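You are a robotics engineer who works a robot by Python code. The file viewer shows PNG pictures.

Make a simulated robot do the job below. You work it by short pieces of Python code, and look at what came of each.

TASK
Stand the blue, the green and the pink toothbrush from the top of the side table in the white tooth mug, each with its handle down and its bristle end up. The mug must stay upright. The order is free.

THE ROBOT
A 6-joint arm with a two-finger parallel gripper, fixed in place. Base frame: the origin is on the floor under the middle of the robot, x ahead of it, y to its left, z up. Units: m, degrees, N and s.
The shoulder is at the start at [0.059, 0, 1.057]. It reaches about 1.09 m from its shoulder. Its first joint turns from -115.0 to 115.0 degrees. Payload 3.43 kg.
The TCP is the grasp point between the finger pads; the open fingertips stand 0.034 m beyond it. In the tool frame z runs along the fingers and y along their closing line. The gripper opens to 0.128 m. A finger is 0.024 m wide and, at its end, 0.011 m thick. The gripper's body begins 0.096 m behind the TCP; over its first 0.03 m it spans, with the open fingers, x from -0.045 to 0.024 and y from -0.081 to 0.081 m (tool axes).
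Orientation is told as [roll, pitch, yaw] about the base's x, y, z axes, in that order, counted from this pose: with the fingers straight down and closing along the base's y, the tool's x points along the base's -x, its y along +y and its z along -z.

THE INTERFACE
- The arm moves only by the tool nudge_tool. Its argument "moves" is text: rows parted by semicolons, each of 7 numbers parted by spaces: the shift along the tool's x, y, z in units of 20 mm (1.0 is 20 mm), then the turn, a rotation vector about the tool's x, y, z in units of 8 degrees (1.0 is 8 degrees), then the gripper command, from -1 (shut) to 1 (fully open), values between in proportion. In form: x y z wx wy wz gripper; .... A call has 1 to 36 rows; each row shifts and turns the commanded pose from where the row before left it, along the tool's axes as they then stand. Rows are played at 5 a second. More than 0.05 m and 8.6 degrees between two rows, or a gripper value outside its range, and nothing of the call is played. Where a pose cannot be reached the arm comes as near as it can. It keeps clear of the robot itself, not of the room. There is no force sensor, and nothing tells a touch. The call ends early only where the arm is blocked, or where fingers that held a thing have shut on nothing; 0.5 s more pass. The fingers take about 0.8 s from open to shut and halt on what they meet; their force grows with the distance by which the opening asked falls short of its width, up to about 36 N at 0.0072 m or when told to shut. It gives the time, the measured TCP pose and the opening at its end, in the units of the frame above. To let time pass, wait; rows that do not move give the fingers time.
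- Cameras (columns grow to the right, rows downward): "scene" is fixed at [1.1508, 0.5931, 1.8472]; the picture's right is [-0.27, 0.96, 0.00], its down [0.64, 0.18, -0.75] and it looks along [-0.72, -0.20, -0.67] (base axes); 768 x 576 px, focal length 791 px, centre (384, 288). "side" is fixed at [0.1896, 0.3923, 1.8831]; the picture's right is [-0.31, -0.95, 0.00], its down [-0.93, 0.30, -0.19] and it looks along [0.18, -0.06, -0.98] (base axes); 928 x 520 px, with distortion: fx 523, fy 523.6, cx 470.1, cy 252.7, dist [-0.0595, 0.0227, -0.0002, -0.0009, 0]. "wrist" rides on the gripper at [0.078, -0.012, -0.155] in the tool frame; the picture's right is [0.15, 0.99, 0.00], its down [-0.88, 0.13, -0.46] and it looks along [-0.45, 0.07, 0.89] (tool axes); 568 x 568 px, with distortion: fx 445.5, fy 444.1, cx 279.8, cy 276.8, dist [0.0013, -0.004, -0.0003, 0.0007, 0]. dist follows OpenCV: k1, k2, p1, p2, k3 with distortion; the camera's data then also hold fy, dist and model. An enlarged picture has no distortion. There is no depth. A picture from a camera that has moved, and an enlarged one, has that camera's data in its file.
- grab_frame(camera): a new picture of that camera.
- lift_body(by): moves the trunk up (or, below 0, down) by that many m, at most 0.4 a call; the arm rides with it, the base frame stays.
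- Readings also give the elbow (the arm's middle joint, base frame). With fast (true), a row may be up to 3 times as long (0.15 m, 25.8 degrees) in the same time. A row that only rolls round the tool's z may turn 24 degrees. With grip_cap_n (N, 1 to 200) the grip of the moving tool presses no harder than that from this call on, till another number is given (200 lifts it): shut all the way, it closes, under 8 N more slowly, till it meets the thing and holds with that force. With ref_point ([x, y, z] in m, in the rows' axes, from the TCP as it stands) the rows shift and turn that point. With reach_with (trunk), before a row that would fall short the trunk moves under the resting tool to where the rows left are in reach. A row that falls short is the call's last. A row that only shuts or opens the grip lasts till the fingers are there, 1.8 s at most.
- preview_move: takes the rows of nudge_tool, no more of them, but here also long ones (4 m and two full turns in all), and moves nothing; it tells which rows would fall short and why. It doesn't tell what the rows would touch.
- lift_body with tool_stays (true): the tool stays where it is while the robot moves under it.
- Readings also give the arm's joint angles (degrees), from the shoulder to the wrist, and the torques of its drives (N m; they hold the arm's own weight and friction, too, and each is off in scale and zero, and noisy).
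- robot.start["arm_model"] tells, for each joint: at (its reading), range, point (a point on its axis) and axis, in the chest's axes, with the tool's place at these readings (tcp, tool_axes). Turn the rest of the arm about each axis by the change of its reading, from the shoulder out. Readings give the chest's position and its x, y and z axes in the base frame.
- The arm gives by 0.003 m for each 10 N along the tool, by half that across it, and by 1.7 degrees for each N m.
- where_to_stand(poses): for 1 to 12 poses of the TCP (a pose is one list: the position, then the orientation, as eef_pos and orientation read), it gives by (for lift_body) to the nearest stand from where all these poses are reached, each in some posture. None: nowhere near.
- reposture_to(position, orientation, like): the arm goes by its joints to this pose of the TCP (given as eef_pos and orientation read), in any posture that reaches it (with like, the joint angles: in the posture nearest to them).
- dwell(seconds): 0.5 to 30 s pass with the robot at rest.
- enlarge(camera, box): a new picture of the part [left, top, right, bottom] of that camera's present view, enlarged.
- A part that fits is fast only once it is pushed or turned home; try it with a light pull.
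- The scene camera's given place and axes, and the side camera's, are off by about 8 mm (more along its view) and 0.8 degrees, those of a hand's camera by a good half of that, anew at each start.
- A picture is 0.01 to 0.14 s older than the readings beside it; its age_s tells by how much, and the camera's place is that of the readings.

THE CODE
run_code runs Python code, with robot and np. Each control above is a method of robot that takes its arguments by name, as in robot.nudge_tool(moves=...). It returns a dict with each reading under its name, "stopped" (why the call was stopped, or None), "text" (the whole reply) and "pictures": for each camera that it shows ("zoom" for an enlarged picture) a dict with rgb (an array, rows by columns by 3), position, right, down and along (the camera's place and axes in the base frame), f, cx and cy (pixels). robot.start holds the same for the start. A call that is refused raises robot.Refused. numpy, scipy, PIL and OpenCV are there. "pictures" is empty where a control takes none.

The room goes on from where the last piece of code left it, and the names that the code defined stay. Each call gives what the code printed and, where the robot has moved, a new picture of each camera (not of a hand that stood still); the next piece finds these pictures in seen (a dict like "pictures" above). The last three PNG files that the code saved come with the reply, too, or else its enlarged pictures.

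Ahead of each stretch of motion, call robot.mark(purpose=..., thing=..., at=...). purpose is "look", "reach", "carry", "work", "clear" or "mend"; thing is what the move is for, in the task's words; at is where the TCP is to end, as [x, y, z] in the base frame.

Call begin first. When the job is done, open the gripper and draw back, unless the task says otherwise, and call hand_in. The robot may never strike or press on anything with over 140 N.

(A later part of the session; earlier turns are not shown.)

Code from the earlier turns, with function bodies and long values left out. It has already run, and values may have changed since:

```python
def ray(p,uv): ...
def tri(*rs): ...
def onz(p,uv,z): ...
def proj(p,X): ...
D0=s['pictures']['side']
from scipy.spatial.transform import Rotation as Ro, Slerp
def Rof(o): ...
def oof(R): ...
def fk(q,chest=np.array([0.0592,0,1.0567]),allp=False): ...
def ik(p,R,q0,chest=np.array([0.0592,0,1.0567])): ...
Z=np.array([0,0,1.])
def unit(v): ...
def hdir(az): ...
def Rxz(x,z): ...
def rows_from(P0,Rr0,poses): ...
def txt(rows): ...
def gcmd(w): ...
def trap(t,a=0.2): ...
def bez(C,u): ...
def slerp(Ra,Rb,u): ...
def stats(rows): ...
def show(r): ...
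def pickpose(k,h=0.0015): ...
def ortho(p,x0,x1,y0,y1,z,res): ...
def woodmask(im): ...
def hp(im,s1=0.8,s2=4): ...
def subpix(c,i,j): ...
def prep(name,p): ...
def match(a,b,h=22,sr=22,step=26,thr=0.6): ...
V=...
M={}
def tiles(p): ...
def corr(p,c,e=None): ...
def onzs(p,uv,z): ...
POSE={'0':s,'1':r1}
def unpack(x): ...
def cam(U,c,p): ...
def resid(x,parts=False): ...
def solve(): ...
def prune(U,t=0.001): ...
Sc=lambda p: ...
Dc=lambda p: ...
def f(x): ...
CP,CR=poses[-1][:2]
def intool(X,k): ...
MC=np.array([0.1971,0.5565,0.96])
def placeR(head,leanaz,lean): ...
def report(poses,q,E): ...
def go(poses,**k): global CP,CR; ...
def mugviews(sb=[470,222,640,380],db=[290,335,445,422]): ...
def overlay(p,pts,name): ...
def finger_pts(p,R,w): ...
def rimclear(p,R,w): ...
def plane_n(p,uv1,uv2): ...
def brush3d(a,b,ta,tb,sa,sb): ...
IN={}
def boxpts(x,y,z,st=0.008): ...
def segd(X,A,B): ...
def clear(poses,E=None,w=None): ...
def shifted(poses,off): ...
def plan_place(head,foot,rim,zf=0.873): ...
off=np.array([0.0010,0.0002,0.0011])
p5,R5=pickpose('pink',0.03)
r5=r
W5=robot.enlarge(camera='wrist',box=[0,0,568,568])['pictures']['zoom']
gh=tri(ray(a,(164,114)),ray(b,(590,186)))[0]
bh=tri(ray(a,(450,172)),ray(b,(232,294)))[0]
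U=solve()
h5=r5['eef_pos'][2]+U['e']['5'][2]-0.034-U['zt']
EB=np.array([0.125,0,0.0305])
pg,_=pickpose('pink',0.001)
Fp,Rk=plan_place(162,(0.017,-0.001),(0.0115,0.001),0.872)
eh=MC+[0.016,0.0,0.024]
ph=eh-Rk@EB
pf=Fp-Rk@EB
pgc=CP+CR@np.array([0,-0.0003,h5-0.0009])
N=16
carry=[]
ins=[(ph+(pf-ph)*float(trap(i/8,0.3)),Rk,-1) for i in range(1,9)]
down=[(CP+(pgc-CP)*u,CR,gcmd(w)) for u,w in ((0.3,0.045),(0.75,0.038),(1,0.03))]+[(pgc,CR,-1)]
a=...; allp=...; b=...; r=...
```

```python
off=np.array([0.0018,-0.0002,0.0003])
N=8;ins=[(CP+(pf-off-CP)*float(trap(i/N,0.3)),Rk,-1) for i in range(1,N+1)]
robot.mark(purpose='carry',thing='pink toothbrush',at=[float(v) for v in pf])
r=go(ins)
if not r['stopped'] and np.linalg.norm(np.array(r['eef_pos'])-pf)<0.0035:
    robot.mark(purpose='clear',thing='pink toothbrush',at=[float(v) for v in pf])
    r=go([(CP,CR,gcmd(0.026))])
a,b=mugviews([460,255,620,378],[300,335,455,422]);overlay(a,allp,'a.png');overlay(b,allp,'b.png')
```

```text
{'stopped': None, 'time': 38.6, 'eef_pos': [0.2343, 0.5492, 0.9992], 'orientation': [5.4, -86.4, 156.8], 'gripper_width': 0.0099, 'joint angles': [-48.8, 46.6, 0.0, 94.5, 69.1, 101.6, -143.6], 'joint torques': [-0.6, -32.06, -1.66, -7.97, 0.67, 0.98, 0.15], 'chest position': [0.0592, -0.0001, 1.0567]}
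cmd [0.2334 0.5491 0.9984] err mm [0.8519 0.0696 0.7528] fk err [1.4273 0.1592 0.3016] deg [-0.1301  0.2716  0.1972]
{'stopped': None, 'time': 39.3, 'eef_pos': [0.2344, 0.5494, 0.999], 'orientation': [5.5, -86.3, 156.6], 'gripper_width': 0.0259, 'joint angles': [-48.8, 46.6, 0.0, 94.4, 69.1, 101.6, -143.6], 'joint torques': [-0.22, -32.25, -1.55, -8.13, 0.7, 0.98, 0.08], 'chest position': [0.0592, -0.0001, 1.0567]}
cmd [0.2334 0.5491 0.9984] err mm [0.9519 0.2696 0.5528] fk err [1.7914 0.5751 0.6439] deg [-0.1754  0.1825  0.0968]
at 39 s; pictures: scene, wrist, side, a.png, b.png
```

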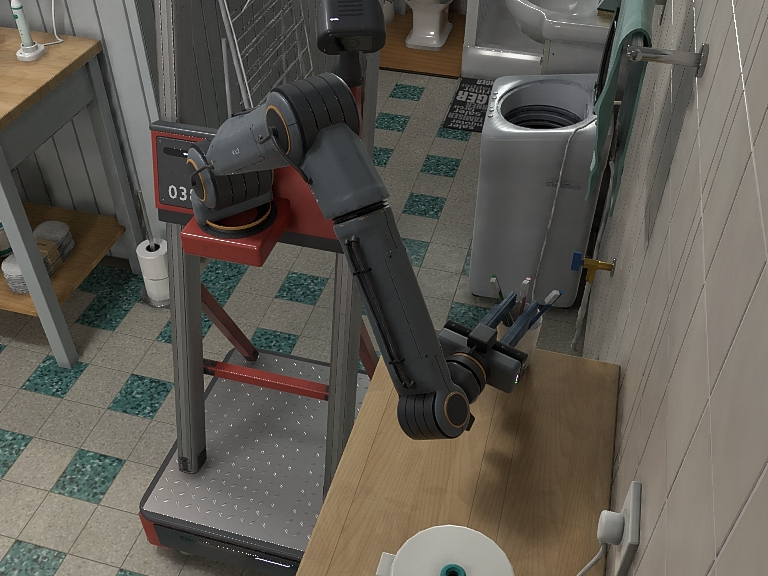

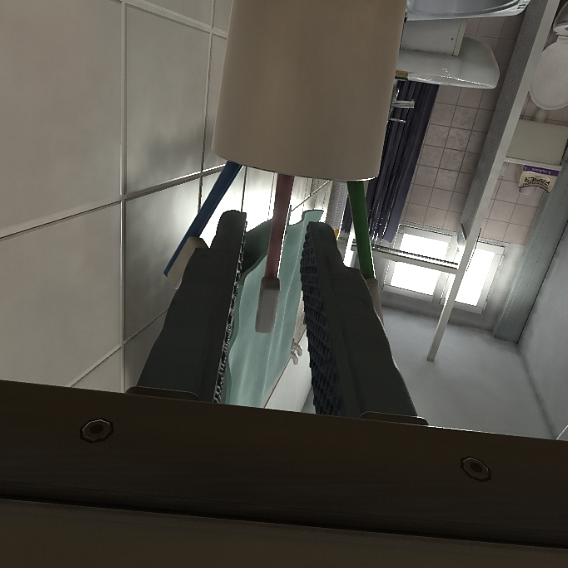

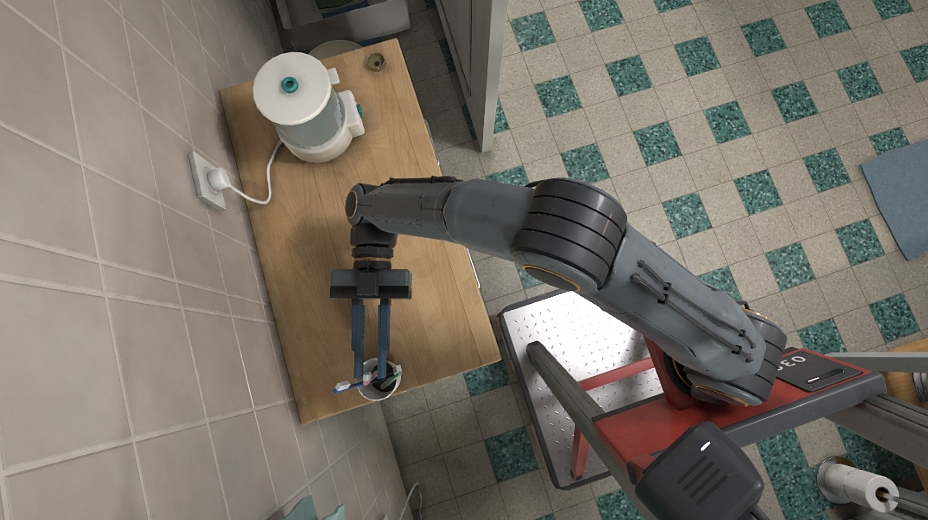

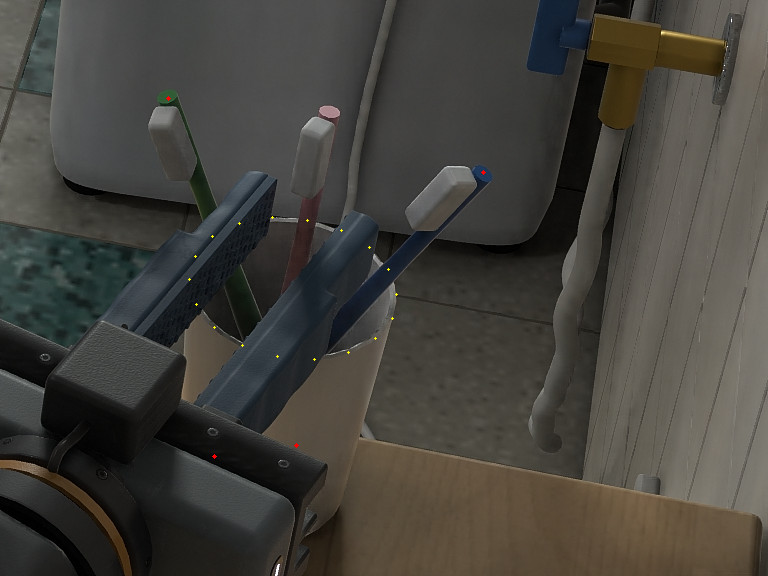

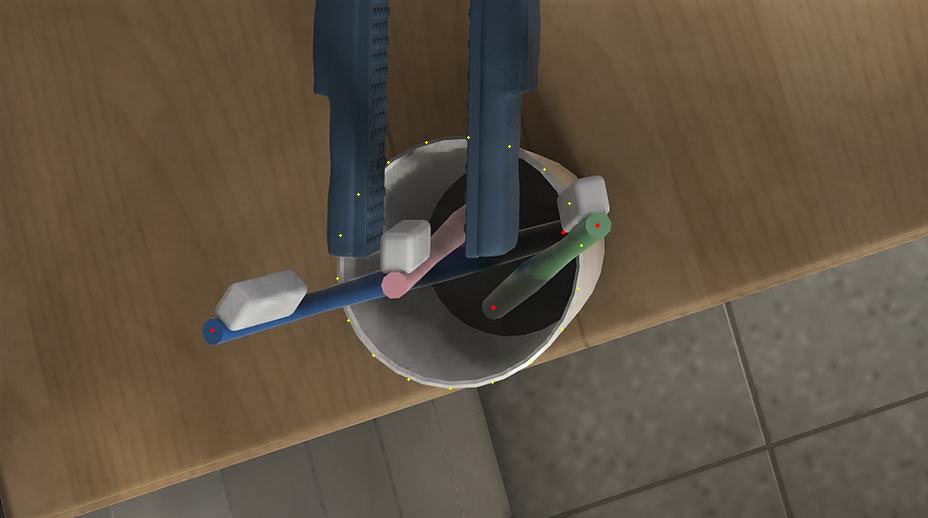

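```python
pe=CP-0.07*CR[:,2]+[0.0,-0.075,0.10]
Re=Ro.from_rotvec(np.cross(CR[:,2],-Z)/np.linalg.norm(np.cross(CR[:,2],Z))*np.radians(22)).as_matrix()@CR
N=10;back=[]
for i in range(1,N+1):
    u=float(trap(i/N,0.3));v=float(trap((i-3)/(N-3),0.25))
    back.append((bez([CP,CP-0.07*CR[:,2],CP-0.075*CR[:,2]+[0,-0.02,0.04],pe],u),slerp(CR,Re,v),gcmd(0.026+0.102*np.clip((i-4)/5,0,1))))
clear(back);report(back[::3],r['joint angles'],EB)
robot.mark(purpose='clear',thing='pink toothbrush',at=[float(v) for v in pe])
r=go(back)
a,b=mugviews([460,255,620,378],[300,335,455,422]);overlay(a,allp,'a.png');overlay(b,allp,'b.png')
```

```text
tcp [0.238 0.548 0.999] mug 0.025 table 0.039 wall 0.137 blue 0.014 green 0.009 gh 0.013 bh 0.007
tcp [0.251 0.543 1.001] mug 0.026 table 0.041 wall 0.142 blue 0.027 green 0.018 gh 0.013 bh 0.019
tcp [0.268 0.535 1.006] mug 0.033 table 0.046 wall 0.150 blue 0.047 green 0.031 gh 0.022 bh 0.038
tcp [0.283 0.525 1.016] mug 0.048 table 0.059 wall 0.160 blue 0.067 green 0.044 gh 0.034 bh 0.057
tcp [0.293 0.513 1.03 ] mug 0.065 table 0.083 wall 0.171 blue 0.083 green 0.052 gh 0.042 bh 0.071
tcp [0.299 0.499 1.047] mug 0.084 table 0.111 wall 0.183 blue 0.096 green 0.064 gh 0.054 bh 0.084
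tcp [0.301 0.483 1.068] mug 0.103 table 0.143 wall 0.189 blue 0.109 green 0.081 gh 0.074 bh 0.097
tcp [0.301 0.467 1.087] mug 0.121 table 0.175 wall 0.195 blue 0.121 green 0.099 gh 0.089 bh 0.108
tcp [0.3   0.456 1.099] mug 0.132 table 0.198 wall 0.196 blue 0.128 green 0.106 gh 0.096 bh 0.115
tcp [0.3   0.453 1.103] mug 0.136 table 0.205 wall 0.200 blue 0.132 green 0.107 gh 0.097 bh 0.119
tcp [0.238 0.548 0.999] end [0.217 0.554 0.872] wr [0.476 0.47  1.015] cam [0.405 0.506 0.91 ] [ -48.   46.   95.   69.  101. -144.] 0.0
tcp [0.283 0.525 1.016] end [0.265 0.53  0.889] wr [0.521 0.447 1.038] cam [0.452 0.482 0.931] [ -44.   46.   92.   65.  104. -142.] 0.0
tcp [0.301 0.483 1.068] end [0.308 0.48  0.939] wr [0.53  0.409 1.141] cam [0.483 0.436 1.02 ] [ -41.   35.   95.   57.  101. -138.] 0.0
tcp [0.3   0.453 1.103] end [0.325 0.444 0.977] wr [0.515 0.383 1.212] cam [0.486 0.404 1.085] [ -40.   27.   98.   51.   99. -135.] 0.0
{'stopped': None, 'time': 41.9, 'eef_pos': [0.3016, 0.4548, 1.1021], 'orientation': [0.8, -64.1, 161.4], 'gripper_width': 0.1276, 'joint angles': [-40.2, 27.0, 0.0, 97.0, 50.6, 98.8, -134.4], 'joint torques': [0.25, -25.97, -1.71, -9.29, 0.7, 0.94, 0.04], 'chest position': [0.0592, -0.0001, 1.0567]}
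cmd [0.2999 0.4525 1.1031] err mm [ 1.7245  2.2532 -0.9894] fk err [ 1.0709  2.5979 -0.5224] deg [-0.2491 -0.0193  0.1773]
at 42 s; pictures: scene, wrist, side, a.png, b.png
```

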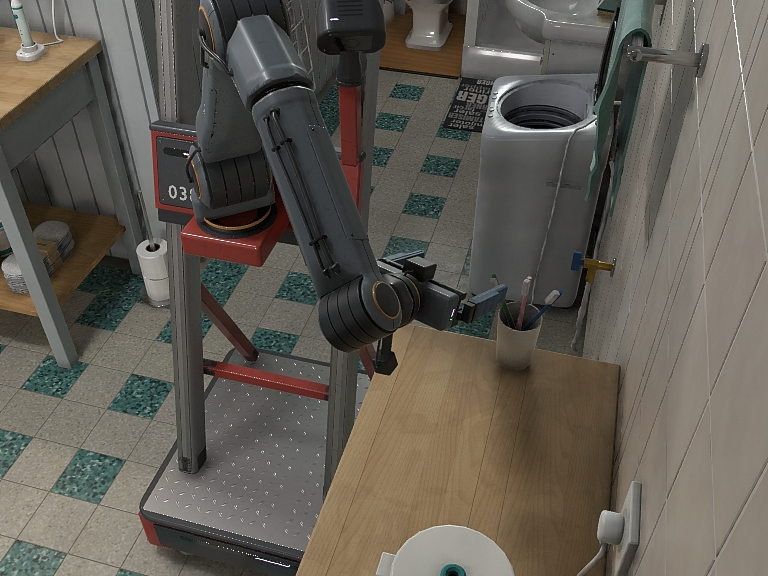

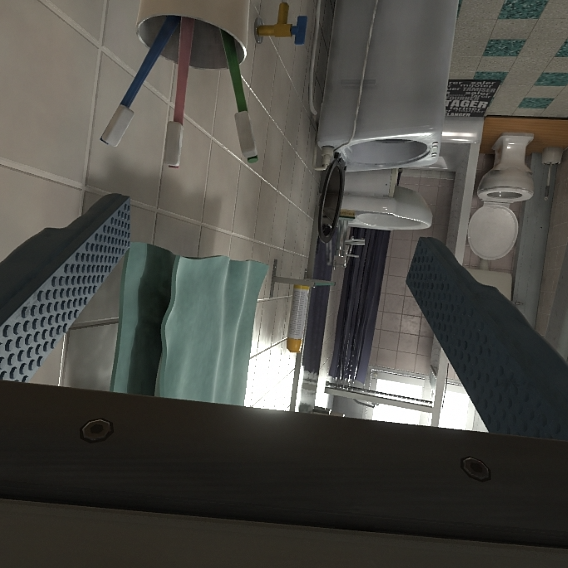

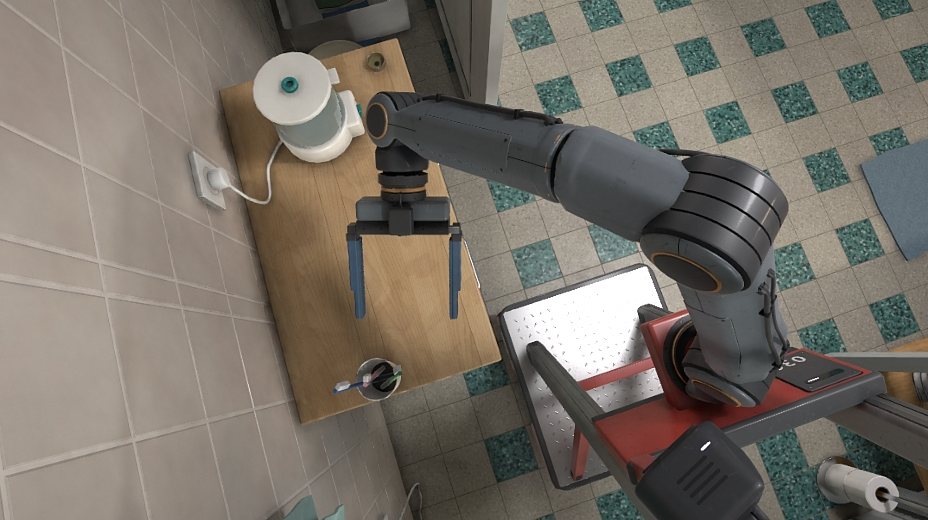

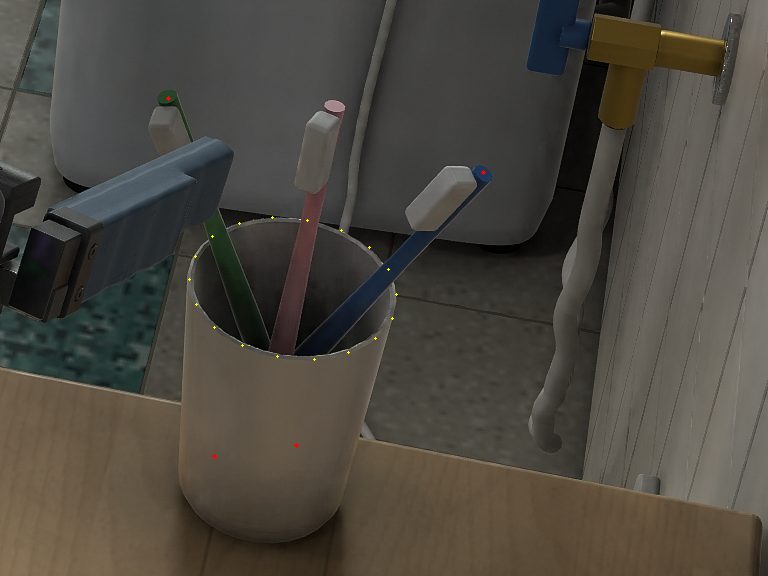

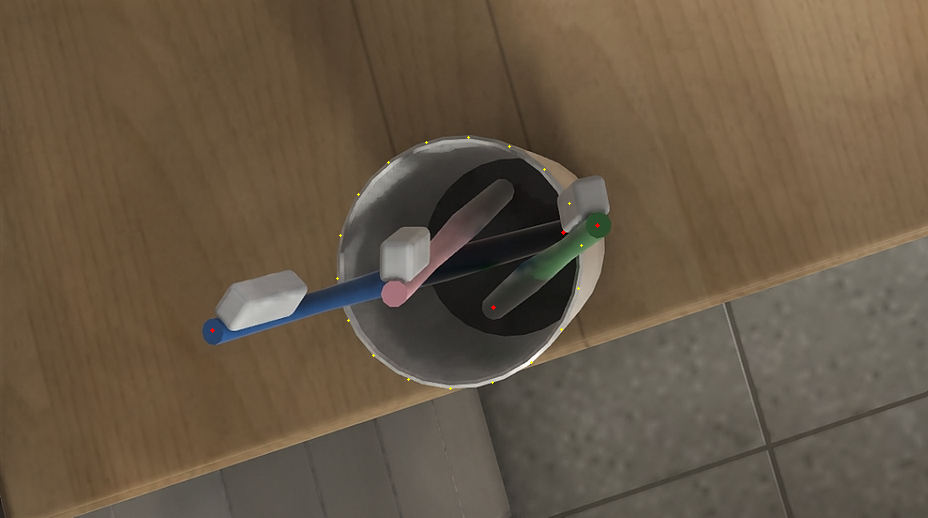

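```python
a0,b0=a,b
robot.dwell(seconds=3)
a,b=mugviews([460,255,620,378],[300,335,455,422])
IN['pink']=brush3d(a0,b0,(334,106),(394,293),(283,348),(502,190))
overlay(a,allp+list(IN['pink']),'a.png');overlay(b,allp+list(IN['pink']),'b.png')
```

```text
tip [0.1939 0.5606 1.0411] res 0.00013834861176857617 end [0.2146 0.5546 0.8664] end-rel [ 0.0175 -0.0019 -0.0936] lean 7.027884858682992 az 163.8706836543936
at 45 s; pictures: scene, wrist, side, a.png, b.png
```

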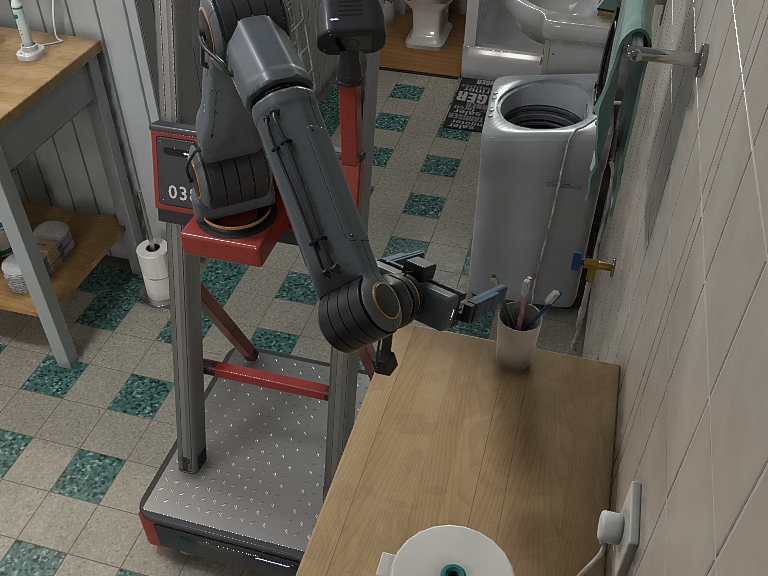

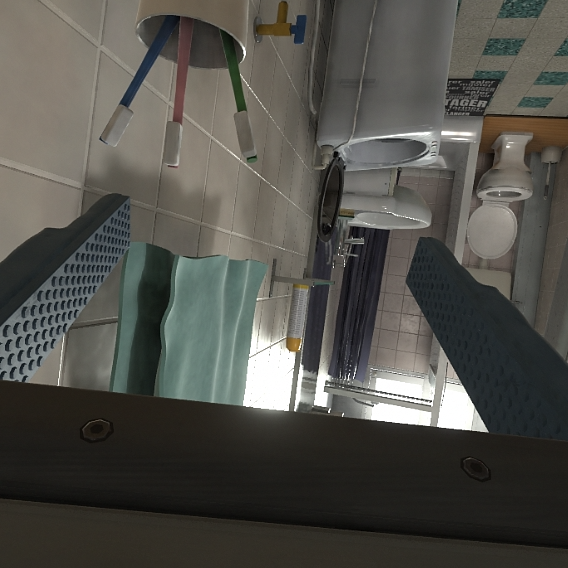

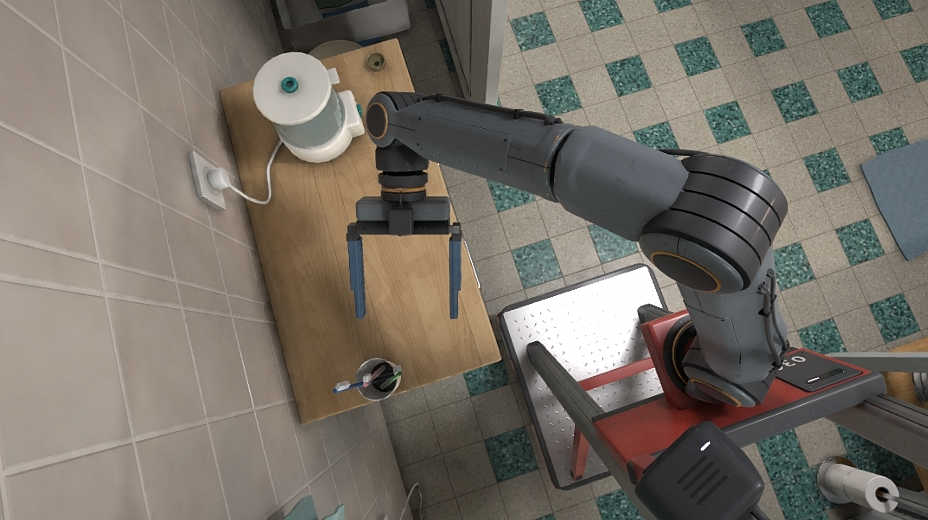

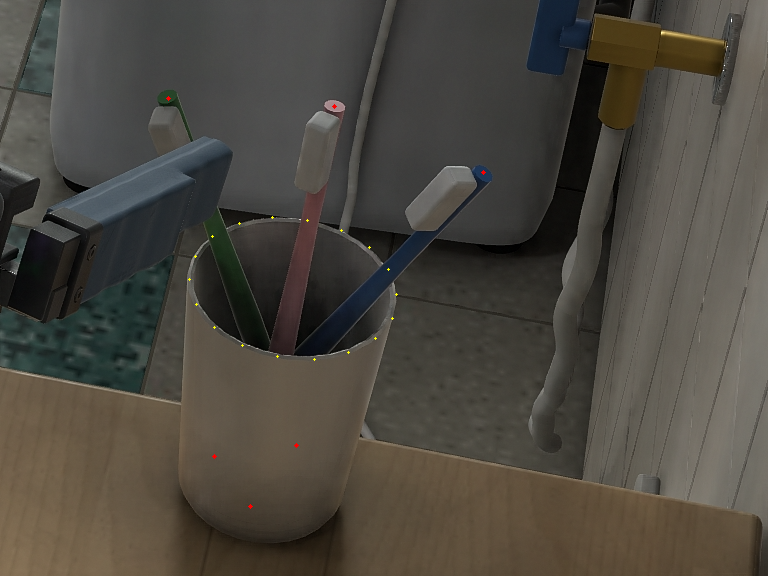

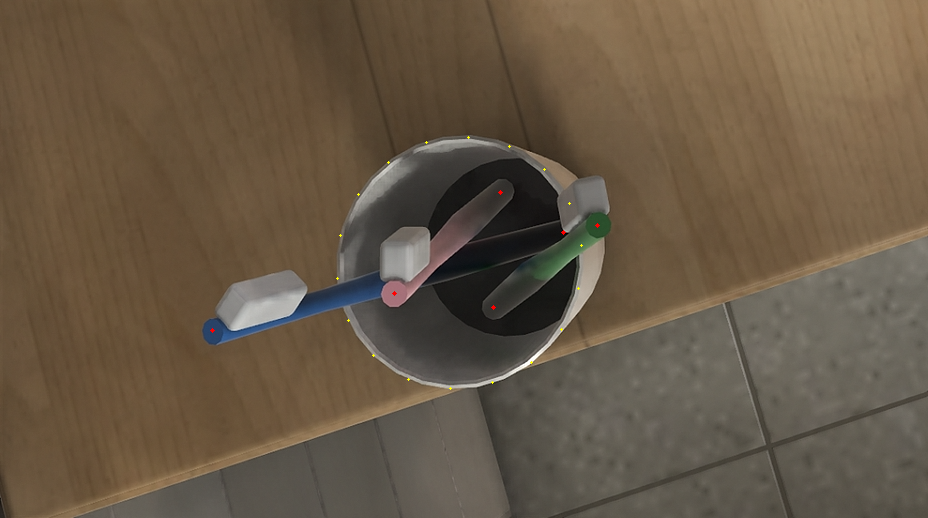

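Request:
hand_in()

```text
Handed in.
```

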